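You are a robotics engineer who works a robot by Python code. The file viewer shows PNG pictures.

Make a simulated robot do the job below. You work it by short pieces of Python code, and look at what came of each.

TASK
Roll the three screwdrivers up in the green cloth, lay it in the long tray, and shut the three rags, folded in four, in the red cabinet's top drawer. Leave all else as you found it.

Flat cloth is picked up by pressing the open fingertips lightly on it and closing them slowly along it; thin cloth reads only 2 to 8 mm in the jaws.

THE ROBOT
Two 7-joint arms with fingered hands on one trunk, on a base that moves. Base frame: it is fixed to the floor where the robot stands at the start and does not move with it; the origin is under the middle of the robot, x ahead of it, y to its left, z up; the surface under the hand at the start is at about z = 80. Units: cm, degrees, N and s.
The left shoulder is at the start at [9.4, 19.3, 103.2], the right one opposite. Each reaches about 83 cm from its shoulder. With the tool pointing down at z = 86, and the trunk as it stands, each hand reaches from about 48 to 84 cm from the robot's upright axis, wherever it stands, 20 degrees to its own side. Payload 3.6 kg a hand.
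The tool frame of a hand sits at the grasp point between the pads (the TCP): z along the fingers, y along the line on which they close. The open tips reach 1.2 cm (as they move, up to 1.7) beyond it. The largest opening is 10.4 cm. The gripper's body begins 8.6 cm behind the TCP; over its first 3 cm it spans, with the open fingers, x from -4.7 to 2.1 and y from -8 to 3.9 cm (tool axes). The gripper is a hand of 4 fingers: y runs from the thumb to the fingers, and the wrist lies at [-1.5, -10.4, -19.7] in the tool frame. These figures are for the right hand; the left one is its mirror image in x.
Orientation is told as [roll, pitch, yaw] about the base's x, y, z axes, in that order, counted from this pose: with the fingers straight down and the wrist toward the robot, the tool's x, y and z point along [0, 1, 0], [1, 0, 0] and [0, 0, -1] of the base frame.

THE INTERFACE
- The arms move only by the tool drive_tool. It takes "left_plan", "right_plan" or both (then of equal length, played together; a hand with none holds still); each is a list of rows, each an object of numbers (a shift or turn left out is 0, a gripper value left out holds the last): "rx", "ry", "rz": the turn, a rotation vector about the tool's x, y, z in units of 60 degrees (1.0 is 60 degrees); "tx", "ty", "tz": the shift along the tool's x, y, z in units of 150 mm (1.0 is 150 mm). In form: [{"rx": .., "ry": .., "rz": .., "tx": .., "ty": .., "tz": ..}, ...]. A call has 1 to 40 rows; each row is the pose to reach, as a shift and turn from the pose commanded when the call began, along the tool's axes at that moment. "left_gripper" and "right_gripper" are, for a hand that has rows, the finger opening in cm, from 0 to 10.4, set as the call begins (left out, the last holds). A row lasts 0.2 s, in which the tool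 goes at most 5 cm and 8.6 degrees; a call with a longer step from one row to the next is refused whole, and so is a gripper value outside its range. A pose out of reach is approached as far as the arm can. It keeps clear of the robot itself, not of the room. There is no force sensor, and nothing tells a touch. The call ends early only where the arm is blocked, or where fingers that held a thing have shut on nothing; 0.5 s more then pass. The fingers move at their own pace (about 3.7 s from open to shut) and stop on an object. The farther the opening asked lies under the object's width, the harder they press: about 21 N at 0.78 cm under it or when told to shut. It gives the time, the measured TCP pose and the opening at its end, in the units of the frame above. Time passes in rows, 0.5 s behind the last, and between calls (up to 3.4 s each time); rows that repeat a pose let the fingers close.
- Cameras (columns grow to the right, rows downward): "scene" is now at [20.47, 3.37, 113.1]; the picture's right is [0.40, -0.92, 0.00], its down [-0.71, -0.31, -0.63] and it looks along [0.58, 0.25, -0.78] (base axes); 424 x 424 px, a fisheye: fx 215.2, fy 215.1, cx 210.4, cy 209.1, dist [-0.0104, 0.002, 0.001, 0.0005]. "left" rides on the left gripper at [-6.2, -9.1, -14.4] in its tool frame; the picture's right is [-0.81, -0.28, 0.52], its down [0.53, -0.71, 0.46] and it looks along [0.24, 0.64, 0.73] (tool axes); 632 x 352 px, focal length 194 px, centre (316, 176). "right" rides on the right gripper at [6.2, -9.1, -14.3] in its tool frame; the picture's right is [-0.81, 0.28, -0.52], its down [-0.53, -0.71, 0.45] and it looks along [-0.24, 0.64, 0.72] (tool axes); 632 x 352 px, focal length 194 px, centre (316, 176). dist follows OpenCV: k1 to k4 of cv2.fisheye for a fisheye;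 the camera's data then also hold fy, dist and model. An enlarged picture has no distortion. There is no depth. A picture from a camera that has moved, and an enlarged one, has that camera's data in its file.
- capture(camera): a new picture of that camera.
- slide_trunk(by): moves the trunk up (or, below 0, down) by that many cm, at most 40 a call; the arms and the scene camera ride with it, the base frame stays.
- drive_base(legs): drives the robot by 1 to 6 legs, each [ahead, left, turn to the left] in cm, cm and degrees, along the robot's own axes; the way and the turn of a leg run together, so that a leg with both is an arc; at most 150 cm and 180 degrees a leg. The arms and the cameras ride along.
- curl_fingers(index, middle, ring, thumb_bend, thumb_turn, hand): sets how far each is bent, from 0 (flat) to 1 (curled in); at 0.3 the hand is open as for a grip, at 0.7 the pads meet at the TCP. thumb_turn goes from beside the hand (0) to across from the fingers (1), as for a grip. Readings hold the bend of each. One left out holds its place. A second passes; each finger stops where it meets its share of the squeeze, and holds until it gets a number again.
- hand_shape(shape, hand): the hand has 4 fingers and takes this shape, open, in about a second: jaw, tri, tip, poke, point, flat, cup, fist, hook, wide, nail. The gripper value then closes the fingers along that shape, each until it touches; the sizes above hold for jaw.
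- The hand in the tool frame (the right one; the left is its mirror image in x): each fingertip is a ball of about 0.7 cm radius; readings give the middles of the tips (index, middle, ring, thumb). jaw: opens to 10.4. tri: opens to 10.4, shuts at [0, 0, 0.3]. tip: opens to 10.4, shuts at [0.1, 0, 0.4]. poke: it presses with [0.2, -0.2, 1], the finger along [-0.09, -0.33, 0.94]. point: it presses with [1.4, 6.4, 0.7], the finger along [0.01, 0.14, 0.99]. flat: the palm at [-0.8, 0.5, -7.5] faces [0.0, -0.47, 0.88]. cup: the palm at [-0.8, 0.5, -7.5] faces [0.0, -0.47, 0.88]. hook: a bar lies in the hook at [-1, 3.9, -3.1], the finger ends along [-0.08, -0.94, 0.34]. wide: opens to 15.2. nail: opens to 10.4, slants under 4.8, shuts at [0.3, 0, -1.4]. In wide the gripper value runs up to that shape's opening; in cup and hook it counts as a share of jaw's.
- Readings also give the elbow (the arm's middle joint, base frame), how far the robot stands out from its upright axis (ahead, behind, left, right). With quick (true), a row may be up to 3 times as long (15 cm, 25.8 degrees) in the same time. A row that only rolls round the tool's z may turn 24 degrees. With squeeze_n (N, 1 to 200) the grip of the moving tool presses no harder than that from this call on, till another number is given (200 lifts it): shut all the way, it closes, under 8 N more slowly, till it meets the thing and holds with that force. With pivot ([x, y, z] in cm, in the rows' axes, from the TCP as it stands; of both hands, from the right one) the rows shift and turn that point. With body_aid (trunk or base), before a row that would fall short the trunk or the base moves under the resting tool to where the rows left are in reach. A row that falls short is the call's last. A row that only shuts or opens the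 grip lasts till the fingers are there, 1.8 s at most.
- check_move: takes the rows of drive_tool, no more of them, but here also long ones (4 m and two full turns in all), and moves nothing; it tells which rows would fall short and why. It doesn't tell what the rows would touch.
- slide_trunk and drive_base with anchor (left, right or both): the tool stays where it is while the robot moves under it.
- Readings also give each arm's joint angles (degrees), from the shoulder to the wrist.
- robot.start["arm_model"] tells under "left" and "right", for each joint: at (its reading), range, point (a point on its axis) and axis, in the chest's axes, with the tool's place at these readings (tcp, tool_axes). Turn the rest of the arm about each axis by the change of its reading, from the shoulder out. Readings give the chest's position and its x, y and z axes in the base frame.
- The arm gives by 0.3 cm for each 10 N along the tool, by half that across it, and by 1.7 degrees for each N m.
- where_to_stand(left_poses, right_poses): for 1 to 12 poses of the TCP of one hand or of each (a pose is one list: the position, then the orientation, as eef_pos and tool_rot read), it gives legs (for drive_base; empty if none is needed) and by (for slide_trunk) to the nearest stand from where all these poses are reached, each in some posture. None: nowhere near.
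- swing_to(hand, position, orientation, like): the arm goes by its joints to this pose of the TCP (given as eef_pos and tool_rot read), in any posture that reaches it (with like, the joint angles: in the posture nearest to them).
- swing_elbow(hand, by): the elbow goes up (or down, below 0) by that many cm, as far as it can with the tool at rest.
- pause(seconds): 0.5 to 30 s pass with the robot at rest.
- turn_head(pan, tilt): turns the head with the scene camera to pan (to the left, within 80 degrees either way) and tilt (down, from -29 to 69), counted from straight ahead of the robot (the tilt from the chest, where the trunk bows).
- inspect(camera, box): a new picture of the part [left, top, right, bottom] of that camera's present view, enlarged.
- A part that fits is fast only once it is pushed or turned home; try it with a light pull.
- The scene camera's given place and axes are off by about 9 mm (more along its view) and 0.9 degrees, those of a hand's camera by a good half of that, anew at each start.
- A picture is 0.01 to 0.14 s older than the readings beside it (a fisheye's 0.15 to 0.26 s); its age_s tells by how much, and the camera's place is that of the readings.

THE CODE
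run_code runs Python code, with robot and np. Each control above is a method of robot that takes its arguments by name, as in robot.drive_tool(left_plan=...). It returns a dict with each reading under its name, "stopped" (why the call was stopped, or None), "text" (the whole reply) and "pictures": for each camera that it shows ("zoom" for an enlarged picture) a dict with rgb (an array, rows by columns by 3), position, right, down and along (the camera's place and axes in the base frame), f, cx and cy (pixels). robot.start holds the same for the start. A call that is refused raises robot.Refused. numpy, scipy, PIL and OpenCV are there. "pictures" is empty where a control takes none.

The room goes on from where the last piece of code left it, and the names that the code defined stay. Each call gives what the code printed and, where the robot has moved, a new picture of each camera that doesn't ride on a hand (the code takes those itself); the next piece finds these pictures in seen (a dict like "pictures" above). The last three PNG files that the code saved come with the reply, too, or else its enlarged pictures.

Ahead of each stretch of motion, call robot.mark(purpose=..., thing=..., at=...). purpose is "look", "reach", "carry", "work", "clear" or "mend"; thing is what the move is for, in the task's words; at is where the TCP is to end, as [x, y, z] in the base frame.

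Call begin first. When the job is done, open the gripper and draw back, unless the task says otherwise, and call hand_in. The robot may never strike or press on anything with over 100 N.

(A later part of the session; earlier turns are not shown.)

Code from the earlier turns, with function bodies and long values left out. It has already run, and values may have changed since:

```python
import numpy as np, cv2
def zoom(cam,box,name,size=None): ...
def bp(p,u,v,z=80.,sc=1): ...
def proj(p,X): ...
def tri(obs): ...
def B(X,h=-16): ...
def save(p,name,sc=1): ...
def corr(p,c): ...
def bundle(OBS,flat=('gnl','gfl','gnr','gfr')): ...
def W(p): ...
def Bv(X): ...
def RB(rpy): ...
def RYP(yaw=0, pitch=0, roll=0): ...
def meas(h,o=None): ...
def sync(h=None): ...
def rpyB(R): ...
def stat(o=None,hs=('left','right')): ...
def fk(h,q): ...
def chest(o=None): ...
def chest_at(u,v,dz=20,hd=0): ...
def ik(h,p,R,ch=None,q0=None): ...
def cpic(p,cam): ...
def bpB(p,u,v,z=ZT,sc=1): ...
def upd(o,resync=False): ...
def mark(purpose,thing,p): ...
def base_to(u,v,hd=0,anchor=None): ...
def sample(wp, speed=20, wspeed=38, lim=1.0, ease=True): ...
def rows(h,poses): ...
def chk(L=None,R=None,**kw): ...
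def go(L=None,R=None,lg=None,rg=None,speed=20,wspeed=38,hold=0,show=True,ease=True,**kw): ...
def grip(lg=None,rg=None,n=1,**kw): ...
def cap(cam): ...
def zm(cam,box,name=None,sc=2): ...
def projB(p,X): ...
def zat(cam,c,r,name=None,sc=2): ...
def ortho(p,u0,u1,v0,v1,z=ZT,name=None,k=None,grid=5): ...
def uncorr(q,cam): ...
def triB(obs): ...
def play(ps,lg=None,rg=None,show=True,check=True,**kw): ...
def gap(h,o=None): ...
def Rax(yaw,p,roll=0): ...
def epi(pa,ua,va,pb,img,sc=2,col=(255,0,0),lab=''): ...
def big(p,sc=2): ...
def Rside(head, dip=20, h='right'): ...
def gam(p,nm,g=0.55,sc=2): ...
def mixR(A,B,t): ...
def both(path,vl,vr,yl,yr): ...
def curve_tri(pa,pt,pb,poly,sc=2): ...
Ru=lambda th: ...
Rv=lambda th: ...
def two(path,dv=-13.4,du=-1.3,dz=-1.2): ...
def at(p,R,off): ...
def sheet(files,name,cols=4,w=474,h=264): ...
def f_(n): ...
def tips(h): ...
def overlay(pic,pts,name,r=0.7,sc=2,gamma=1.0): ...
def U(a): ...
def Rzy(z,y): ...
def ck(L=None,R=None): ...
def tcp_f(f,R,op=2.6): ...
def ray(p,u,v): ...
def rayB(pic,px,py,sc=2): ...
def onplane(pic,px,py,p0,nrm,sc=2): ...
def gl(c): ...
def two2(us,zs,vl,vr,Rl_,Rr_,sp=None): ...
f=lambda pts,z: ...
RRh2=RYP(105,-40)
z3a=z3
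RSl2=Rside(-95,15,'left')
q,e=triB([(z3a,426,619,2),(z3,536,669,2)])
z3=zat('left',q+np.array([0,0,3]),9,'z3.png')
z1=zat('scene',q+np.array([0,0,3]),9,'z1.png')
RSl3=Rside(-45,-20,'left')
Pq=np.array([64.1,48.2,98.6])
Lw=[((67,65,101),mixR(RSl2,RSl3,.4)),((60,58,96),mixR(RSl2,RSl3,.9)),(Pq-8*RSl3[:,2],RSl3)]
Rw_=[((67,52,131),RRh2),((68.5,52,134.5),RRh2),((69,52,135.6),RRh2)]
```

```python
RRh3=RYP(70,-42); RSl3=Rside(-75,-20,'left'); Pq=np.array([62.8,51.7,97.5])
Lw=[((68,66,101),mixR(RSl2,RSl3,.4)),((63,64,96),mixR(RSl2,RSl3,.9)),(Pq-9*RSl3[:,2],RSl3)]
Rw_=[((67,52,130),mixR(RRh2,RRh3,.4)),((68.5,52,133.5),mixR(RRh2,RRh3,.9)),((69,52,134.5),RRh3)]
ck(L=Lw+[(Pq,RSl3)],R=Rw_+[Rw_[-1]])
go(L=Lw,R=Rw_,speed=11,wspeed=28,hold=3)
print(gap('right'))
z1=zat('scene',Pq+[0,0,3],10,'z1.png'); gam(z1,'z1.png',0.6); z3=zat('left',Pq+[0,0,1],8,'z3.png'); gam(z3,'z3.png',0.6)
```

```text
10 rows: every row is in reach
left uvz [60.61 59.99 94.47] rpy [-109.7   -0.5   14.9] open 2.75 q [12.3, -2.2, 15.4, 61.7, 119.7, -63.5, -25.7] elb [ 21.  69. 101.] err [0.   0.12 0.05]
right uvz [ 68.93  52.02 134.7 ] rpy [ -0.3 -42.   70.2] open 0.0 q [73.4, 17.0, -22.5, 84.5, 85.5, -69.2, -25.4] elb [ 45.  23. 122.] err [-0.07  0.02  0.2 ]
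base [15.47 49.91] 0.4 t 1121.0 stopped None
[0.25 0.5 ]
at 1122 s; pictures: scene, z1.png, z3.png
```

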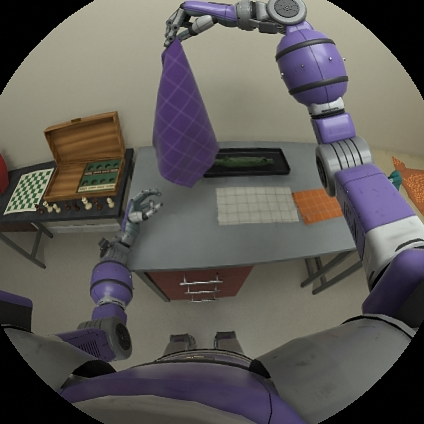

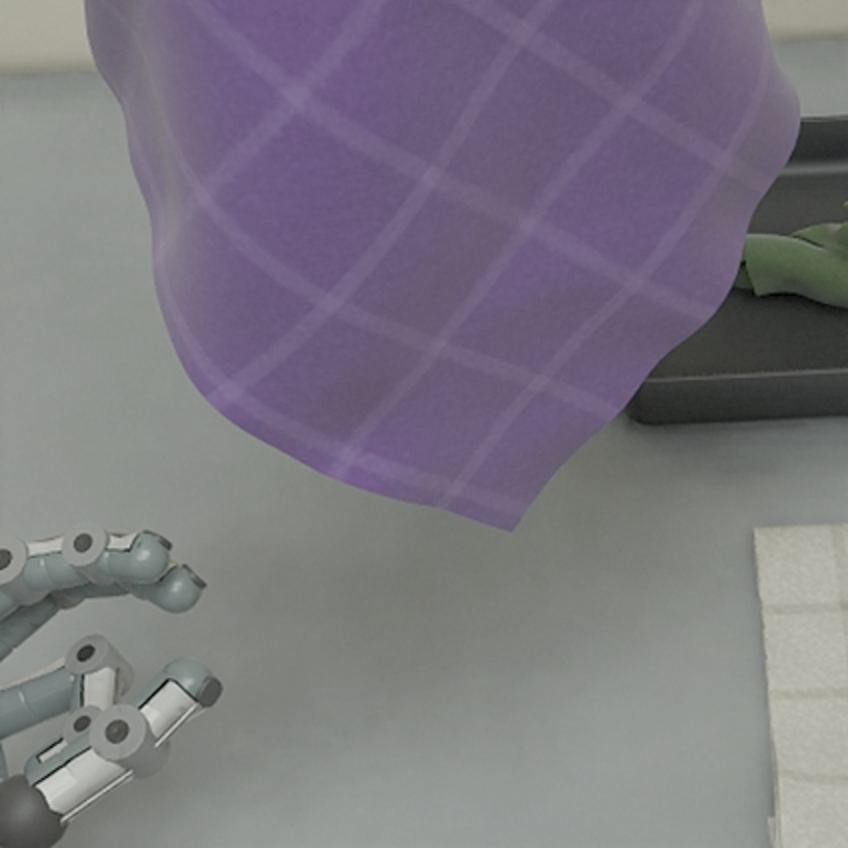

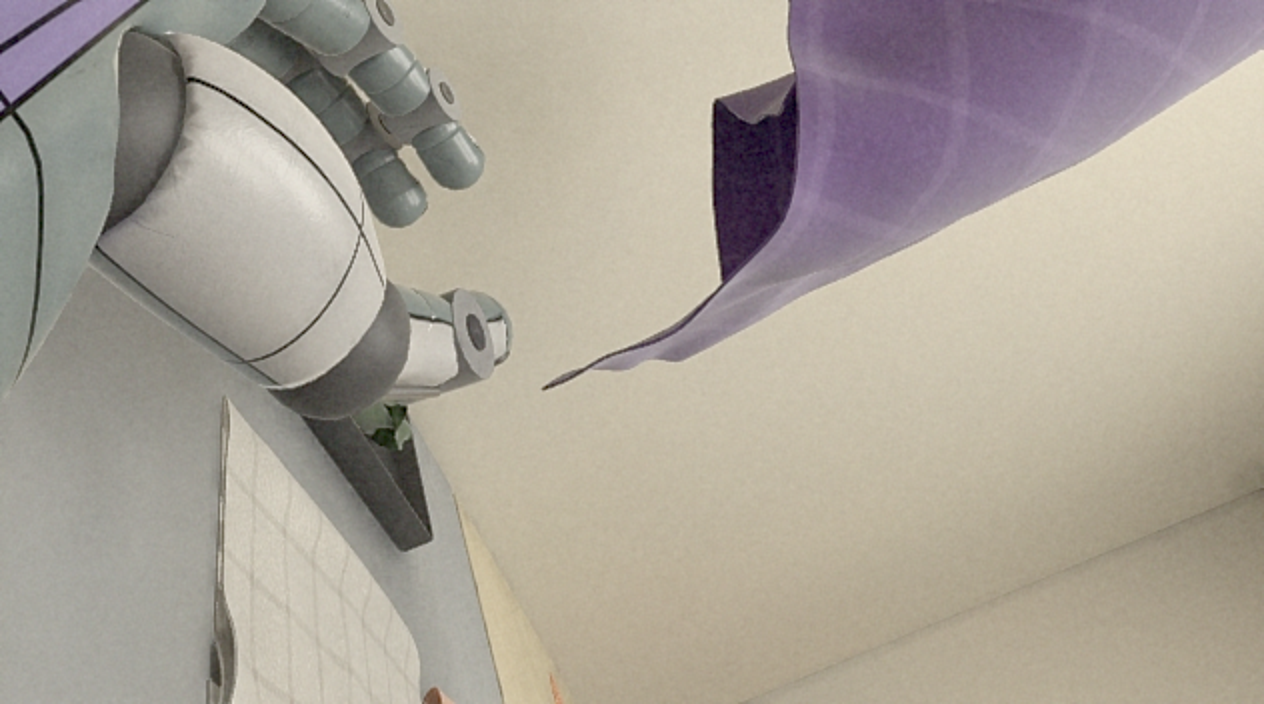

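```python
q,e=triB([(z1,513,531,2),(z3,543,388,2)]); print(q,e, Bv(z3['position']))
for p in [(440,506),(340,478),(230,415)]: print('l',curve_tri(z1,p,z3,[(543,388),(600,358),(670,330),(725,280),(780,230),(798,170),(795,75)]))
for p in [(560,470),(620,410)]: print('r',curve_tri(z1,p,z3,[(543,388),(590,370),(625,370),(650,360),(680,361),(730,338)]))
```

```text
[62.84 50.09 95.46] [0.02, 0.02] [47.71 72.34 95.48]
l (array([61.83, 51.99, 97.85]), 0.0)
l (array([ 60.72,  54.39, 100.42]), 0.01)
l (array([ 60.74,  56.86, 102.99]), 0.0)
r (array([63.85, 48.62, 96.85]), 0.0)
r (array([64.56, 46.83, 98.48]), 0.0)
at 1122 s; pictures: none, as the robot has not moved
```

```python
RSl4=Rside(-66,-24,'left'); Pq=np.array([63.05,50.05,98.1])-0.35*RSl4[:,2]
Lw=[(Pq-5*U([0.5,-0.86,0.45]),RSl4),(Pq,RSl4,5)]
ck(L=Lw); mark('reach','purple rag',Pq)
go(L=Lw,speed=10)
print(tips('left'))
z1=zat('scene',Pq,5,'z1.png'); gam(z1,'z1.png',0.6); z3=zat('left',Pq,4.5,'z3.png'); gam(z3,'z3.png',0.6)
```

```text
8 rows: every row is in reach
left uvz [62.86 50.45 97.93] rpy [-113.5   -0.5   23.7] open 2.75 q [10.4, -1.4, -12.3, 68.0, 156.9, -40.0, -53.1] elb [ 21.  68. 100.] err [-0.06  0.11 -0.03]
base [15.47 49.91] 0.4 t 1124.5 stopped None
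[[64.64 51.23 98.99]
 [64.97 50.72 97.19]
 [60.61 54.06 93.42]
 [61.02 49.36 98.01]]
at 1125 s; pictures: scene, z1.png, z3.png
```

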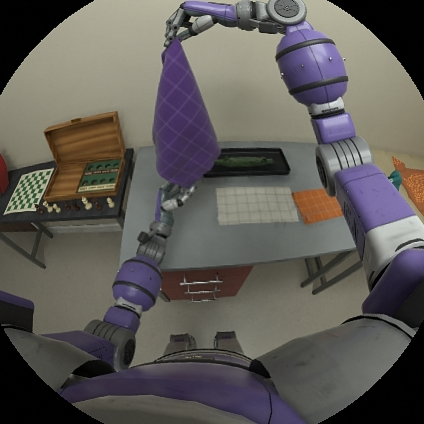

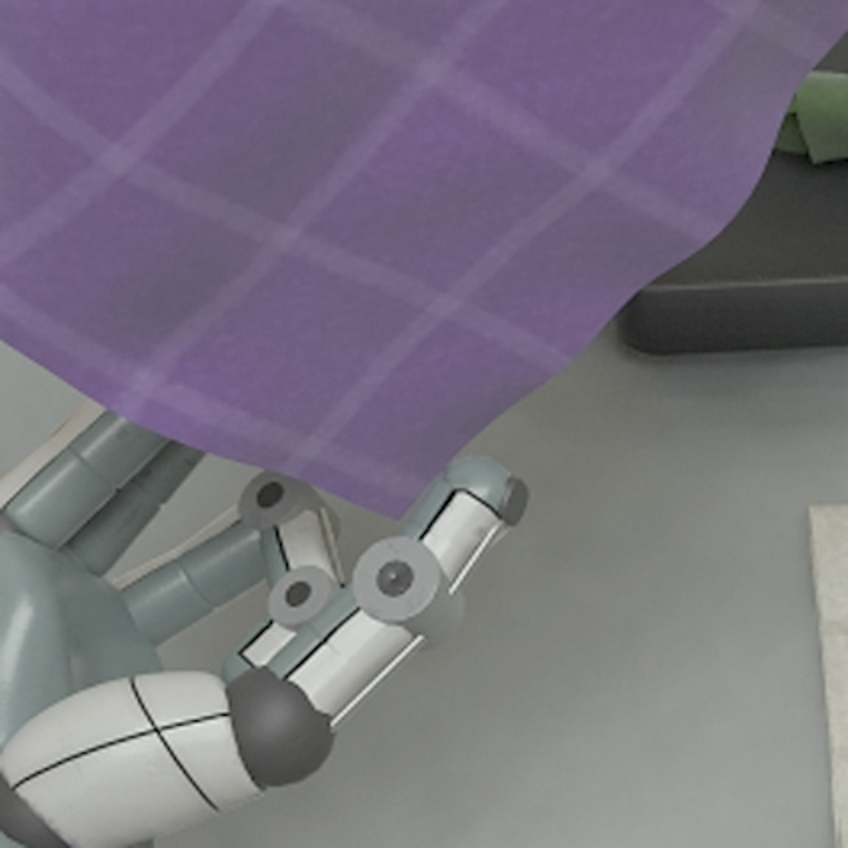

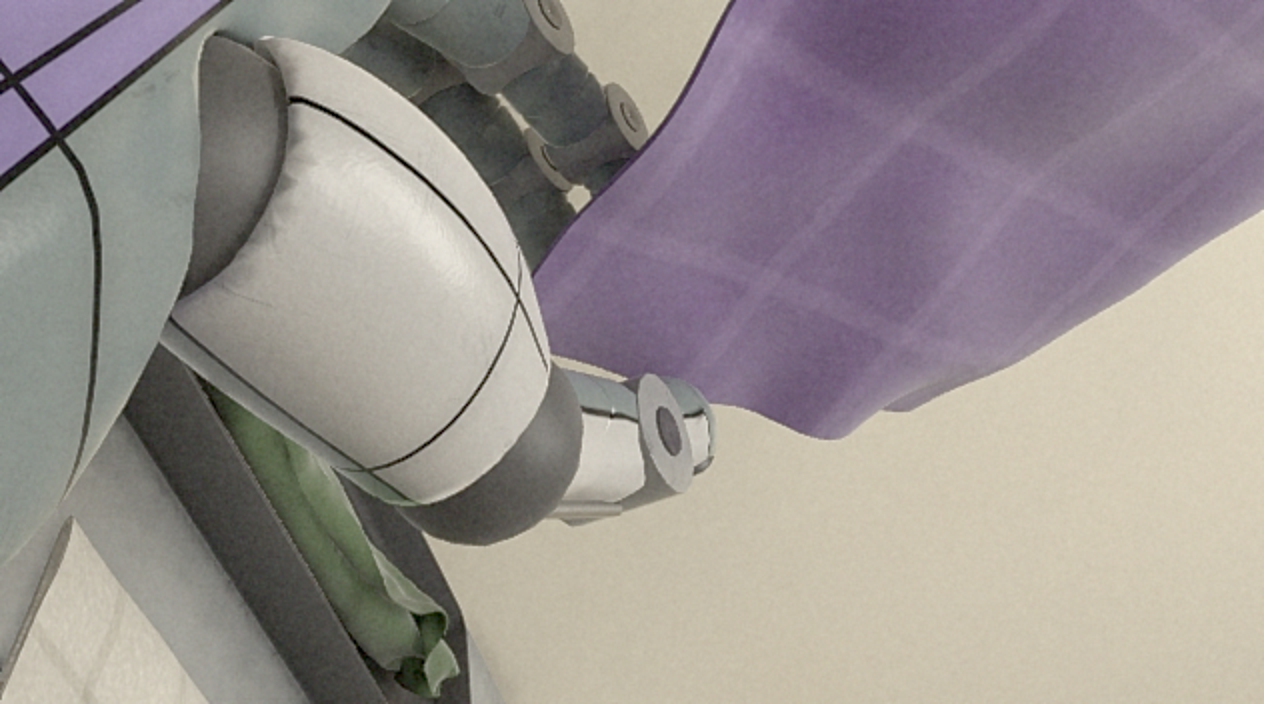

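```python
grip(lg=0,squeeze_n=20,n=3,show=False); print(gap('left'))
RLh=RYP(-50,-42); Rr3=RYP(60,-40)
Lw=[((63,54,103),mixR(RSl4,RLh,.25)),((65,59,112),mixR(RSl4,RLh,.6)),((67,60,121),RLh)]
Rw_=[((69,46,132),RRh3),((69,37,125),mixR(RRh3,Rr3,.5)),((68,31,116),Rr3)]
print([round(np.linalg.norm(np.array(a[0])-b[0]),1) for a,b in zip(Lw,Rw_)])
ck(L=Lw,R=Rw_)
mark('carry','purple rag',(67,60,121))
go(L=Lw,R=Rw_,speed=13,hold=2)
print(gap('left'),gap('right'))
z1=zat('scene',(67,46,108),24,'z1.png'); gam(z1,'z1.png',0.6)
pl=cap('left'); gam(pl,'l.png',0.7); pr=cap('right'); gam(pr,'r.png',0.7)
```

```text
[1.1  1.12]
[np.float64(30.7), np.float64(25.9), np.float64(29.4)]
16 rows: every row is in reach
left uvz [ 66.89  59.95 121.06] rpy [  0.4 -41.6 -50.4] open 0.0 q [59.0, 54.5, -44.8, 108.7, 88.3, -30.5, -14.7] elb [ 32.  94. 121.] err [-0.11 -0.05  0.06]
right uvz [ 67.91  31.05 116.15] rpy [ -0.2 -40.1  60.2] open 0.0 q [40.7, 35.4, -3.1, 88.9, 97.1, -70.3, -50.0] elb [ 33.  13. 112.] err [-0.09  0.05  0.15]
base [15.47 49.91] 0.4 t 1132.0 stopped None
[1.02 1.04] [0.25 0.5 ]
at 1133 s; pictures: scene, z1.png, l.png, r.png
```

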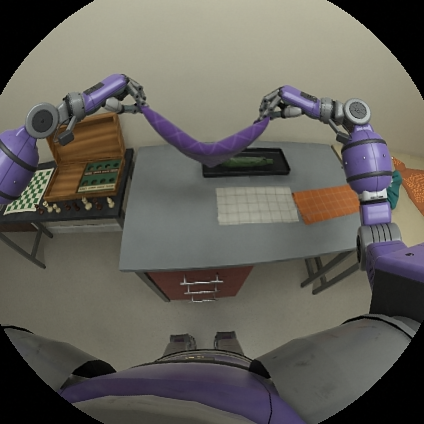

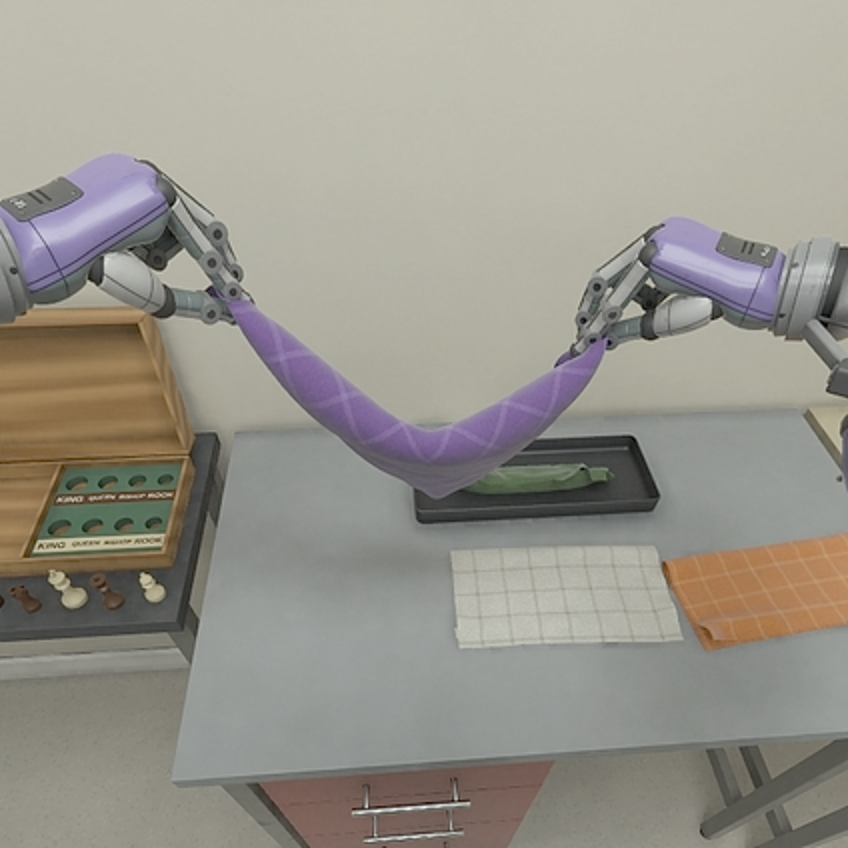

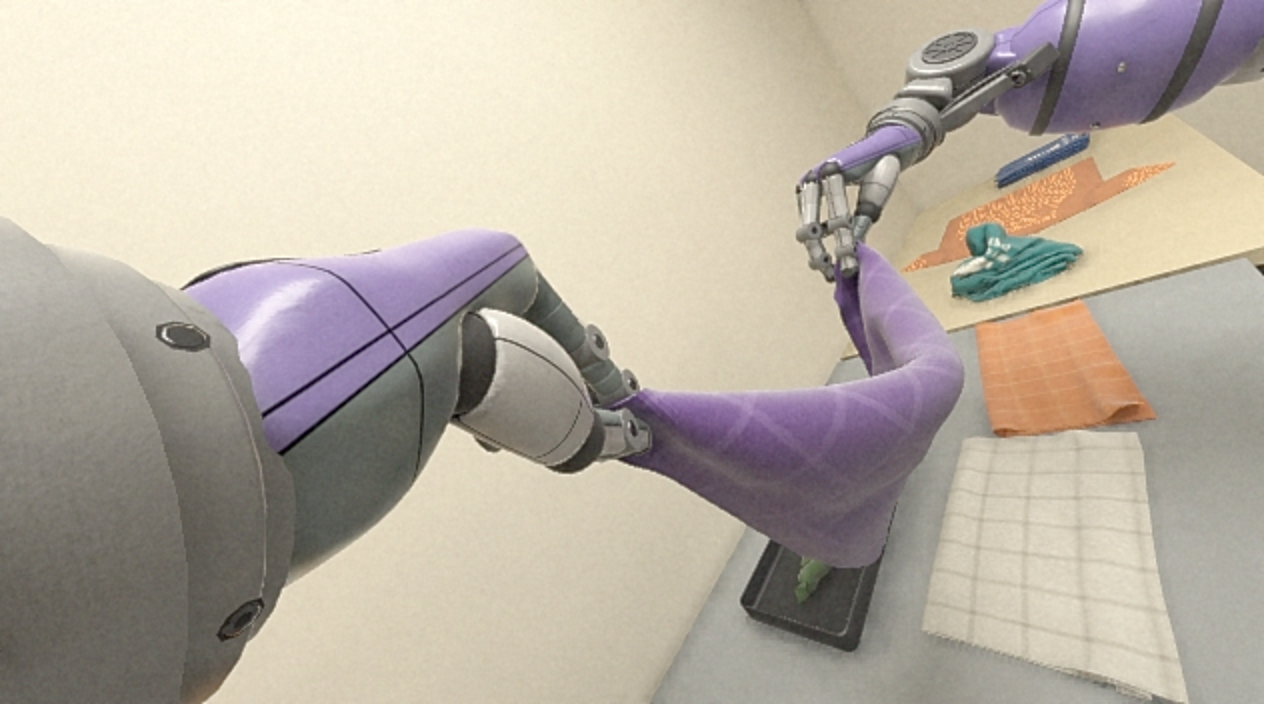

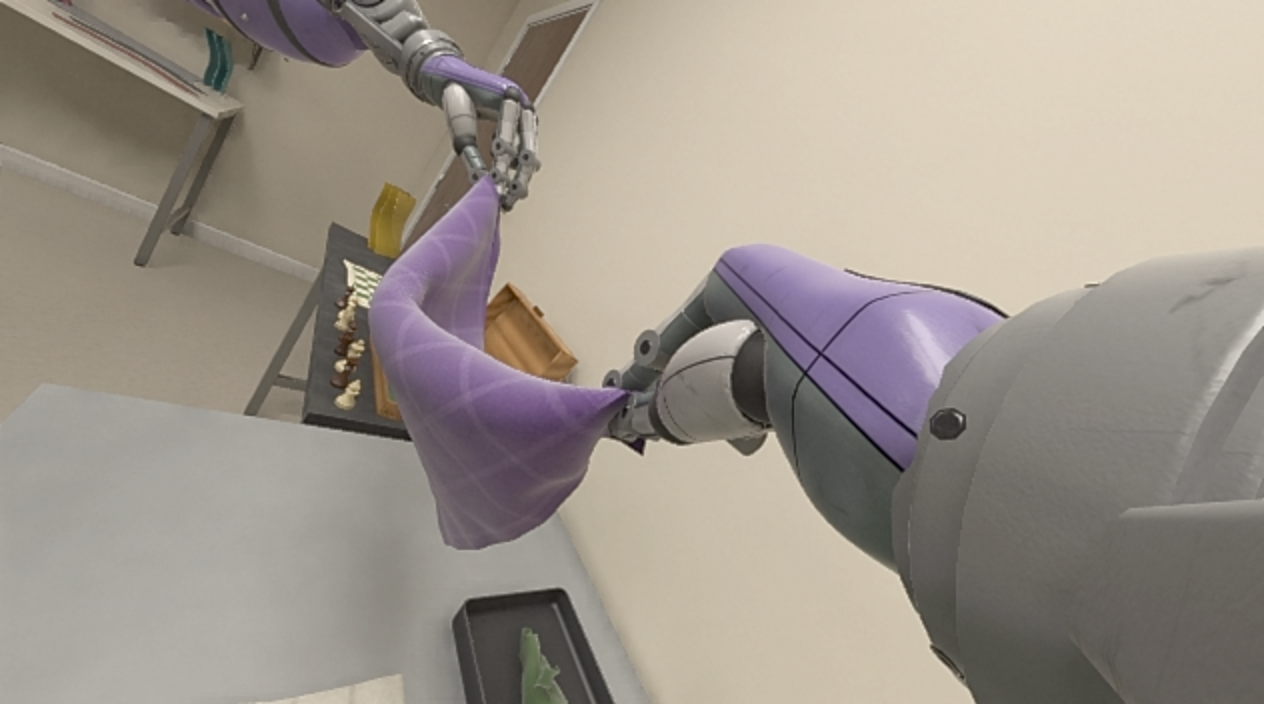

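```python
RS=Rside(85,15,'right'); RLh2=RYP(-108,-42)
mark('work','purple rag',(66,57,123))
go(L=[((66.5,58,122.5),mixR(RLh,RLh2,.35))],R=[((67,41,98),mixR(Rr3,RS,.6))],speed=16,show=False)
go(L=[((66,57,123),RLh2)],R=[((64,40,102),RS)],rg=2.6,speed=5,wspeed=20,hold=5)
print(gap('left'))
z1=zat('scene',(65,55,103),21,'z1.png'); gam(z1,'z1.png',0.6); z3=zat('right',(65,55,103),13,'z3.png'); gam(z3,'z3.png',0.6)
```

```text
left uvz [ 65.86  56.9  123.06] rpy [   0.2  -41.4 -108.5] open 0.0 q [82.7, 18.9, -41.8, 37.9, 127.5, -103.4, -78.9] elb [ 45.  78. 126.] err [-0.14 -0.1   0.06]
right uvz [ 63.95  40.02 102.18] rpy [75.1 -0.  -4.8] open 2.75 q [15.0, 23.5, -6.2, 94.8, 85.7, -44.5, 19.0] elb [ 23.  19. 103.] err [-0.05  0.02  0.18]
base [15.47 49.91] 0.4 t 1138.8 stopped None
[1.02 0.97]
at 1140 s; pictures: scene, z1.png, z3.png
```

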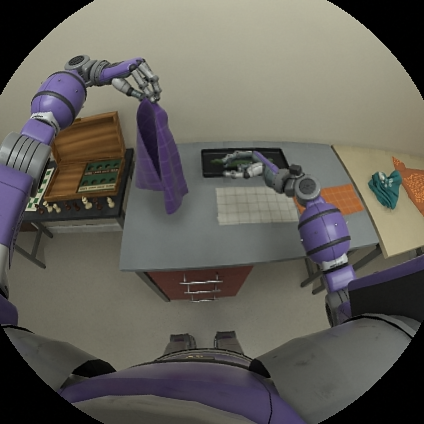

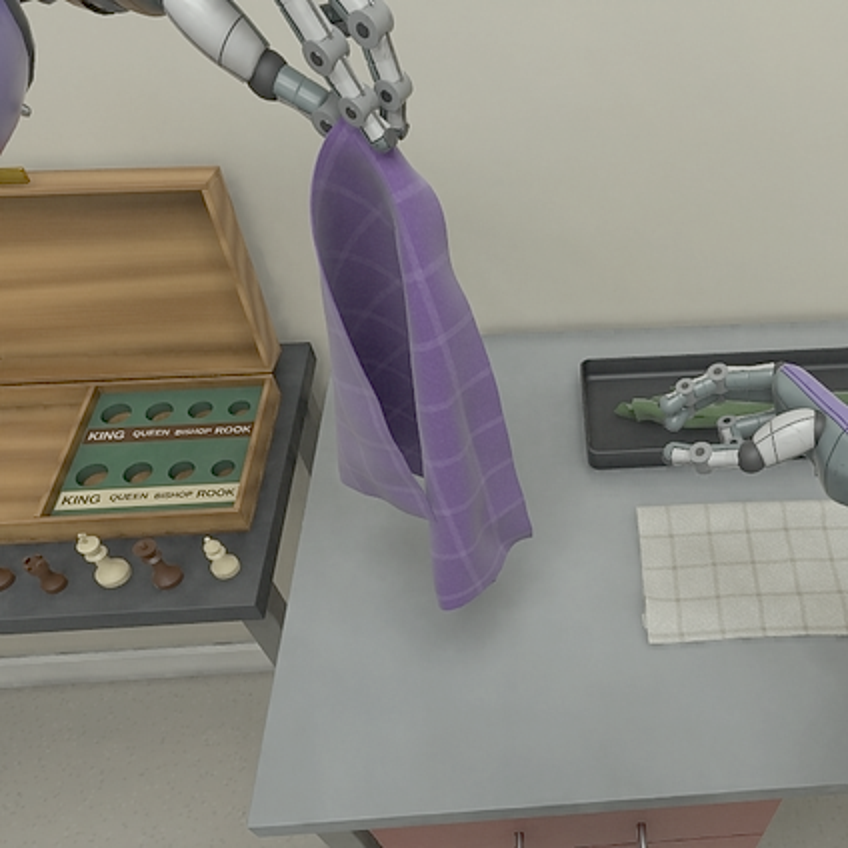

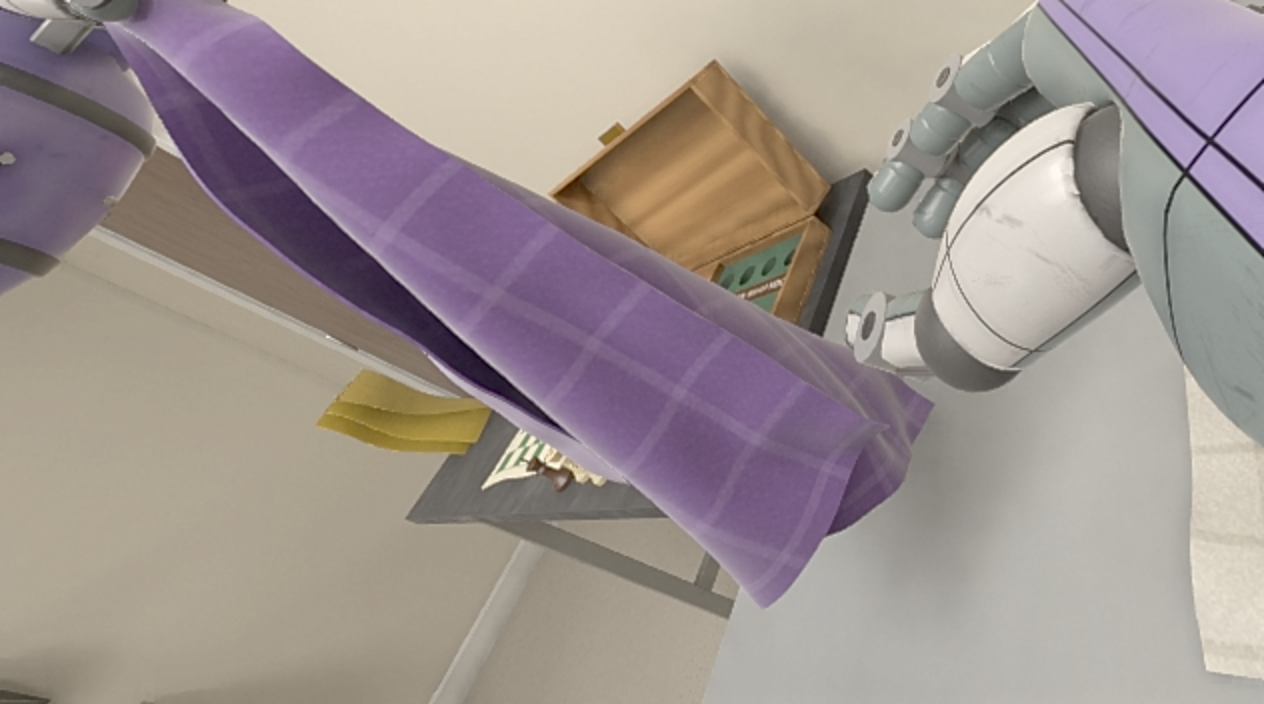

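```python
e1s=[(320,155),(311,200),(318,260),(335,315),(365,380),(392,440),(415,490),(428,520)]
e1r=[(120,50),(150,105),(180,155),(220,208),(300,272),(380,325),(430,355),(500,400),(580,442),(640,490)]
for p in e1s: print('e1',curve_tri(z1,p,z3,e1r))
fs_=[(400,230),(410,330),(418,440),(430,540),(440,605)]
fr=[(220,115),(330,215),(440,320),(550,420),(640,490),(720,565),(765,608)]
for p in fs_: print('fold',curve_tri(z1,p,z3,fr))
print('c2',triB([(z1,532,537,2),(z3,888,427,2)]),triB([(z1,532,537,2),(z3,934,404,2)]))
z1=zat('scene',(62,57,96),8,'z1.png'); gam(z1,'z1.png',0.55)
```

```text
e1 (array([ 64.74,  60.21, 122.11]), 0.01)
e1 (array([ 63.85,  61.08, 120.26]), 0.01)
e1 (array([ 62.62,  61.35, 117.57]), 0.0)
e1 (array([ 61.85,  61.16, 114.6 ]), 0.02)
e1 (array([ 61.1 ,  60.41, 110.42]), 0.02)
e1 (array([ 60.55,  59.74, 105.79]), 0.0)
e1 (array([ 60.22,  59.13, 101.17]), 0.01)
e1 (array([59.61, 58.66, 98.57]), 0.0)
fold (array([ 63.66,  56.8 , 118.51]), 0.04)
fold (array([ 62.42,  57.27, 112.94]), 0.0)
fold (array([ 60.79,  58.14, 105.45]), 0.0)
fold (array([59.24, 58.84, 96.65]), 0.03)
fold (array([57.69, 59.12, 90.23]), 0.0)
c2 (array([64.6 , 51.81, 90.24]), [0.38, 0.38]) (array([67.15, 52.04, 87.1 ]), [0.45, 0.45])
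at 1144 s; pictures: z1.png
```

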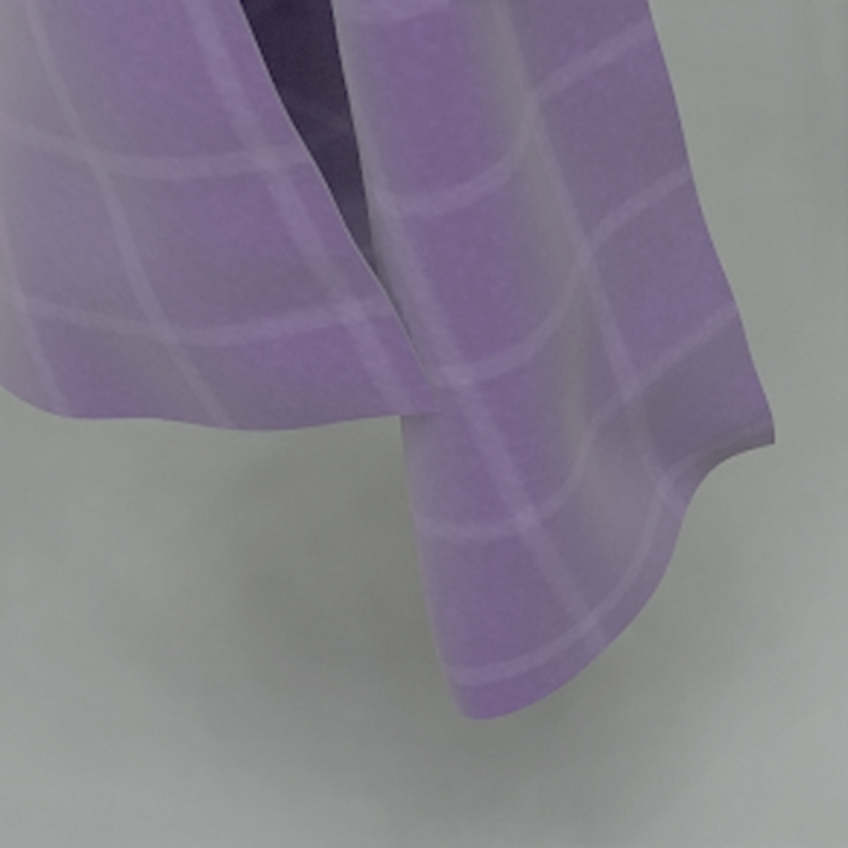

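```python
z1=zat('scene',(62,57,104),13,'z1.png'); gam(z1,'z1.png',0.55); z3=zat('right',(61,58,103),9,'z3.png'); gam(z3,'z3.png',0.55)
Ra=Rside(70,20,'right'); Rb=Rside(80,18,'right'); Rc_=Rside(85,12,'right')
Wt=[(tcp_f((59,55,108),Ra),Ra),(tcp_f((61.3,58.5,107.3),Ra),Ra),(tcp_f((62,62,106),Rb),Rb),(tcp_f((60.5,60.8,99.6),Rc_),Rc_)]
ck(R=Wt)
```

```text
10 rows: every row is in reach
at 1144 s; pictures: scene, z1.png, z3.png
```

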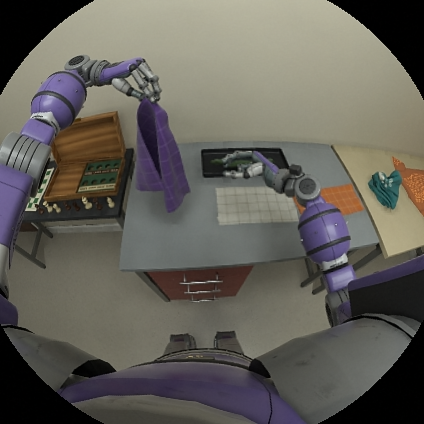

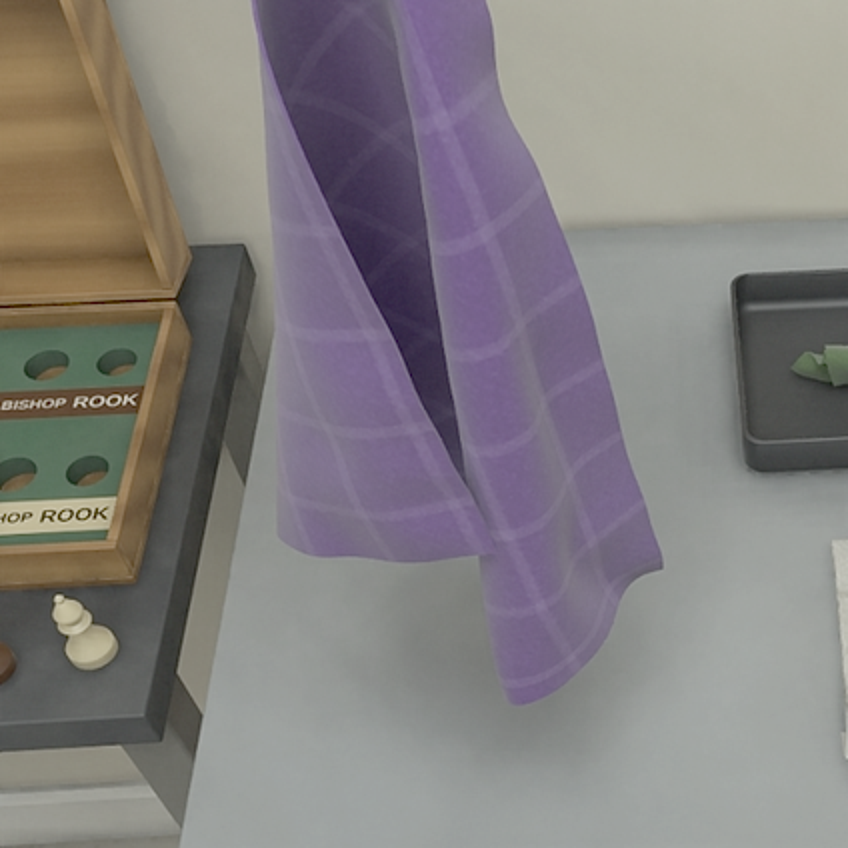

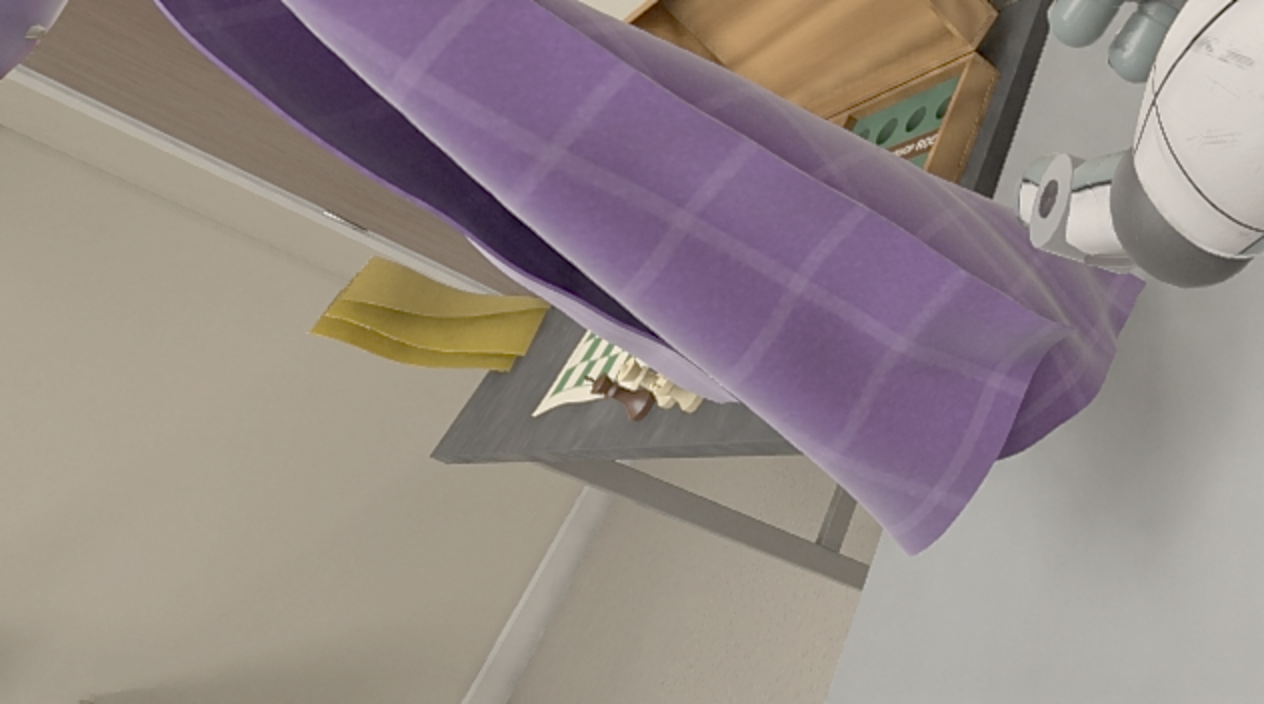

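```python
e1r=[(160,0),(200,50),(280,115),(380,180),(470,238),(550,285),(650,335),(700,368),(735,400)]
for p in [(310,170),(360,275),(400,360),(440,440),(475,510),(498,553)]: print('e1',curve_tri(z1,p,z3,e1r))
Wt=[(tcp_f((58.3,53,109),Ra),Ra),(tcp_f((60.3,57,108.5),Ra),Ra,8),(tcp_f((62.0,58.8,108.2),Ra),Ra,5),(tcp_f((62.3,62,107),Rb),Rb,5)]
mark('reach','purple rag',Wt[-1][0])
go(R=Wt,speed=14)
print(tips('right'))
z1=zat('scene',(61,59,103),10,'z1.png'); gam(z1,'z1.png',0.55); z3=zat('right',(61,60,105),7,'z3.png'); gam(z3,'z3.png',0.55)
```

```text
e1 (array([ 61.9 ,  60.29, 115.39]), 0.01)
e1 (array([ 61.2 ,  59.5 , 111.83]), 0.0)
e1 (array([ 60.69,  58.87, 108.49]), 0.0)
e1 (array([ 60.32,  58.15, 104.89]), 0.02)
e1 (array([ 60.03,  57.47, 101.25]), 0.0)
e1 (array([59.47, 56.87, 99.28]), 0.01)
right uvz [ 60.22  61.97 107.22] rpy [ 71.9   0.1 -10.3] open 2.73 q [23.5, 12.8, -39.7, 111.0, 13.5, -39.5, 87.4] elb [ 27.  26. 102.] err [-0.05 -0.02  0.21]
base [15.47 49.91] 0.4 t 1147.8 stopped None
[[ 62.3   62.31 107.96]
 [ 62.22  61.69 106.21]
 [ 58.49  56.25 106.55]
 [ 58.17  62.66 107.07]]
at 1149 s; pictures: scene, z1.png, z3.png
```

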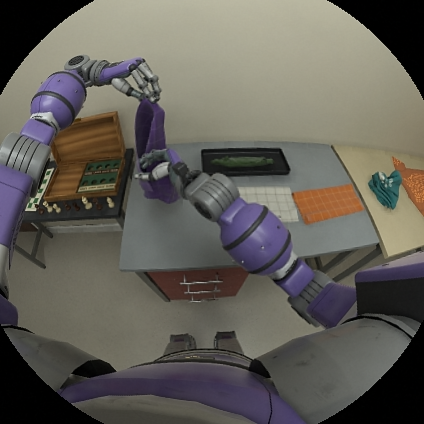

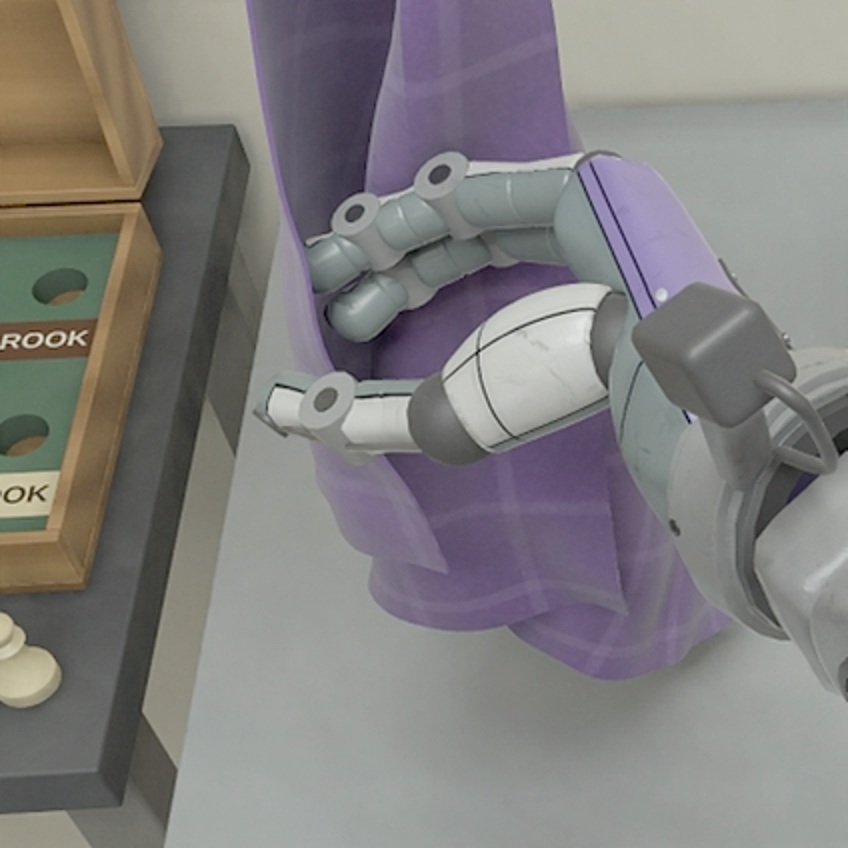

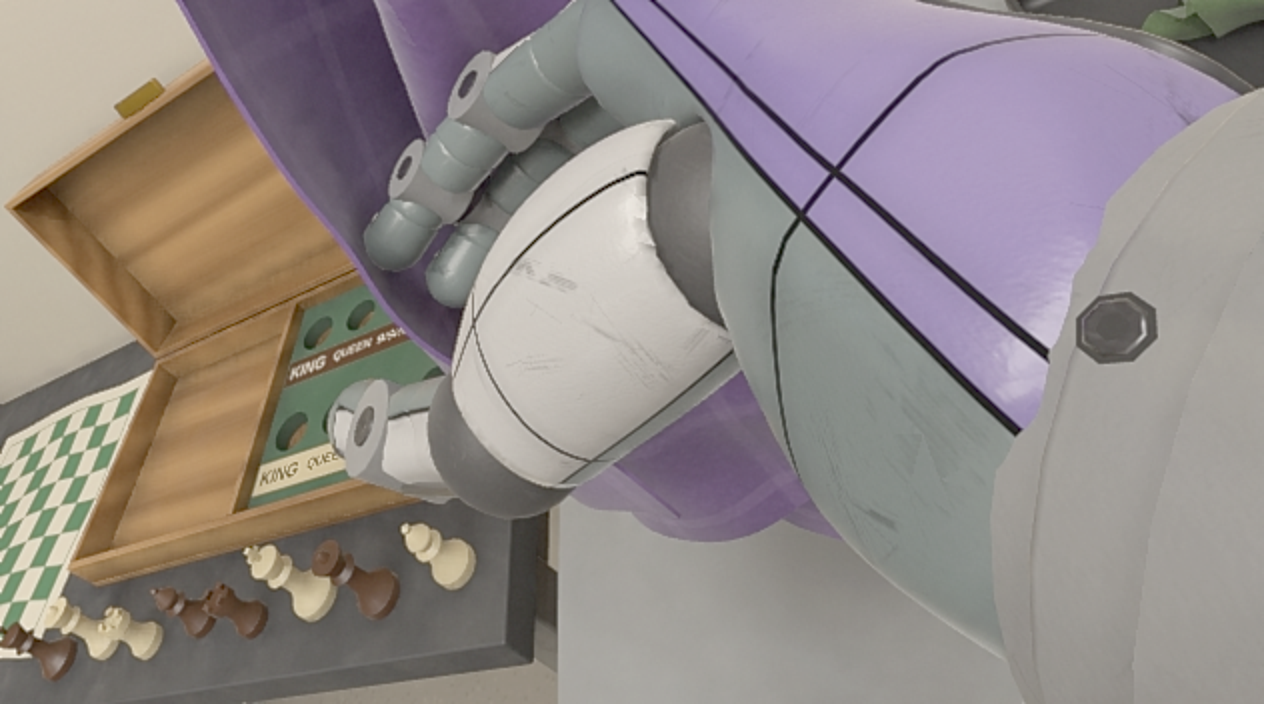

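```python
q,e=triB([(z1,445,572,2),(z3,680,517,2)]); print(q,e)
e1r=[(180,0),(230,90),(300,190),(360,275),(450,365),(560,440),(615,465),(680,517)]
for p in [(275,170),(300,250),(322,330),(385,462),(420,515)]: print('e1',curve_tri(z1,p,z3,e1r))
z1=zat('scene',q,5,'z1.png'); gam(z1,'z1.png',0.55); z3=zat('right',q,5,'z3.png'); gam(z3,'z3.png',0.55)
```

```text
[61.11 61.46 96.27] [0.19, 0.19]
e1 (array([ 61.82,  62.54, 111.37]), 0.01)
e1 (array([ 60.92,  62.3 , 109.61]), 0.0)
e1 (array([ 60.54,  62.34, 107.25]), 0.02)
e1 (array([ 60.58,  61.98, 102.1 ]), 0.01)
e1 (array([61.13, 61.73, 99.16]), 0.01)
at 1150 s; pictures: z1.png, z3.png
```

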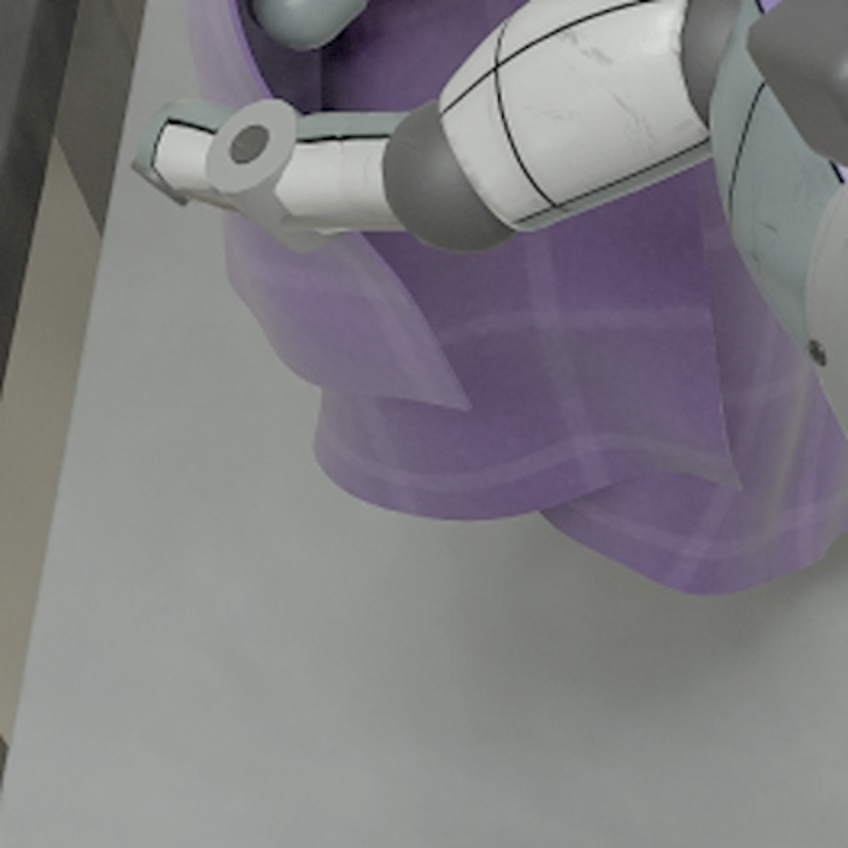

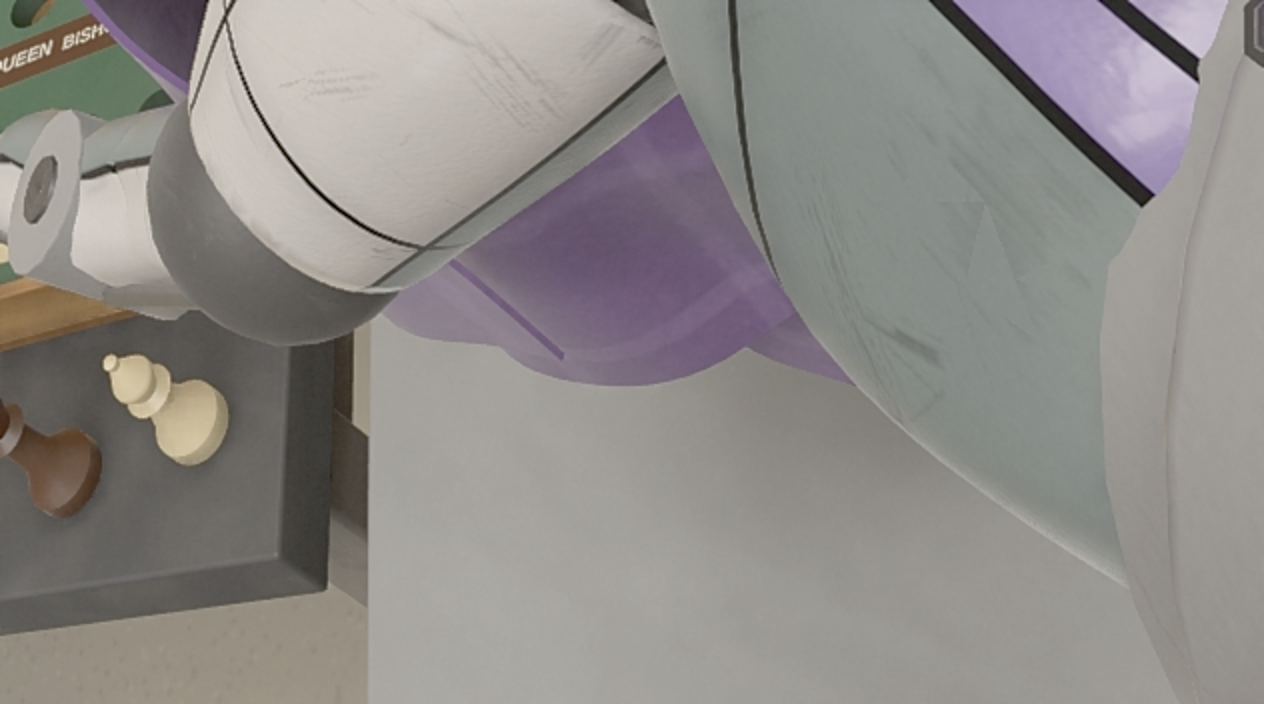

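```python
Rc_=Rside(80,12,'right')
mark('work','purple rag',tcp_f((62,63.4,98.6),Rc_))
go(R=[(tcp_f((62.1,63.4,103.5),Rb),Rb),(tcp_f((62.0,63.4,98.6),Rc_),Rc_)],speed=6,hold=1)
print(tips('right'))
z1=zat('scene',(61,62,98),6,'z1.png'); gam(z1,'z1.png',0.55); z3=zat('right',(61,62,98),5,'z3.png'); gam(z3,'z3.png',0.55)
```

```text
right uvz [59.92 63.39 98.79] rpy [ 78.    0.2 -10.1] open 2.73 q [18.4, 10.8, -42.0, 94.4, 13.5, -15.4, 85.2] elb [ 24.  27. 101.] err [-0.05  0.    0.22]
base [15.47 49.91] 0.4 t 1152.0 stopped None
[[61.98 63.66 99.6 ]
 [61.94 63.22 97.79]
 [58.22 57.77 97.5 ]
 [57.87 64.09 98.68]]
at 1153 s; pictures: scene, z1.png, z3.png
```

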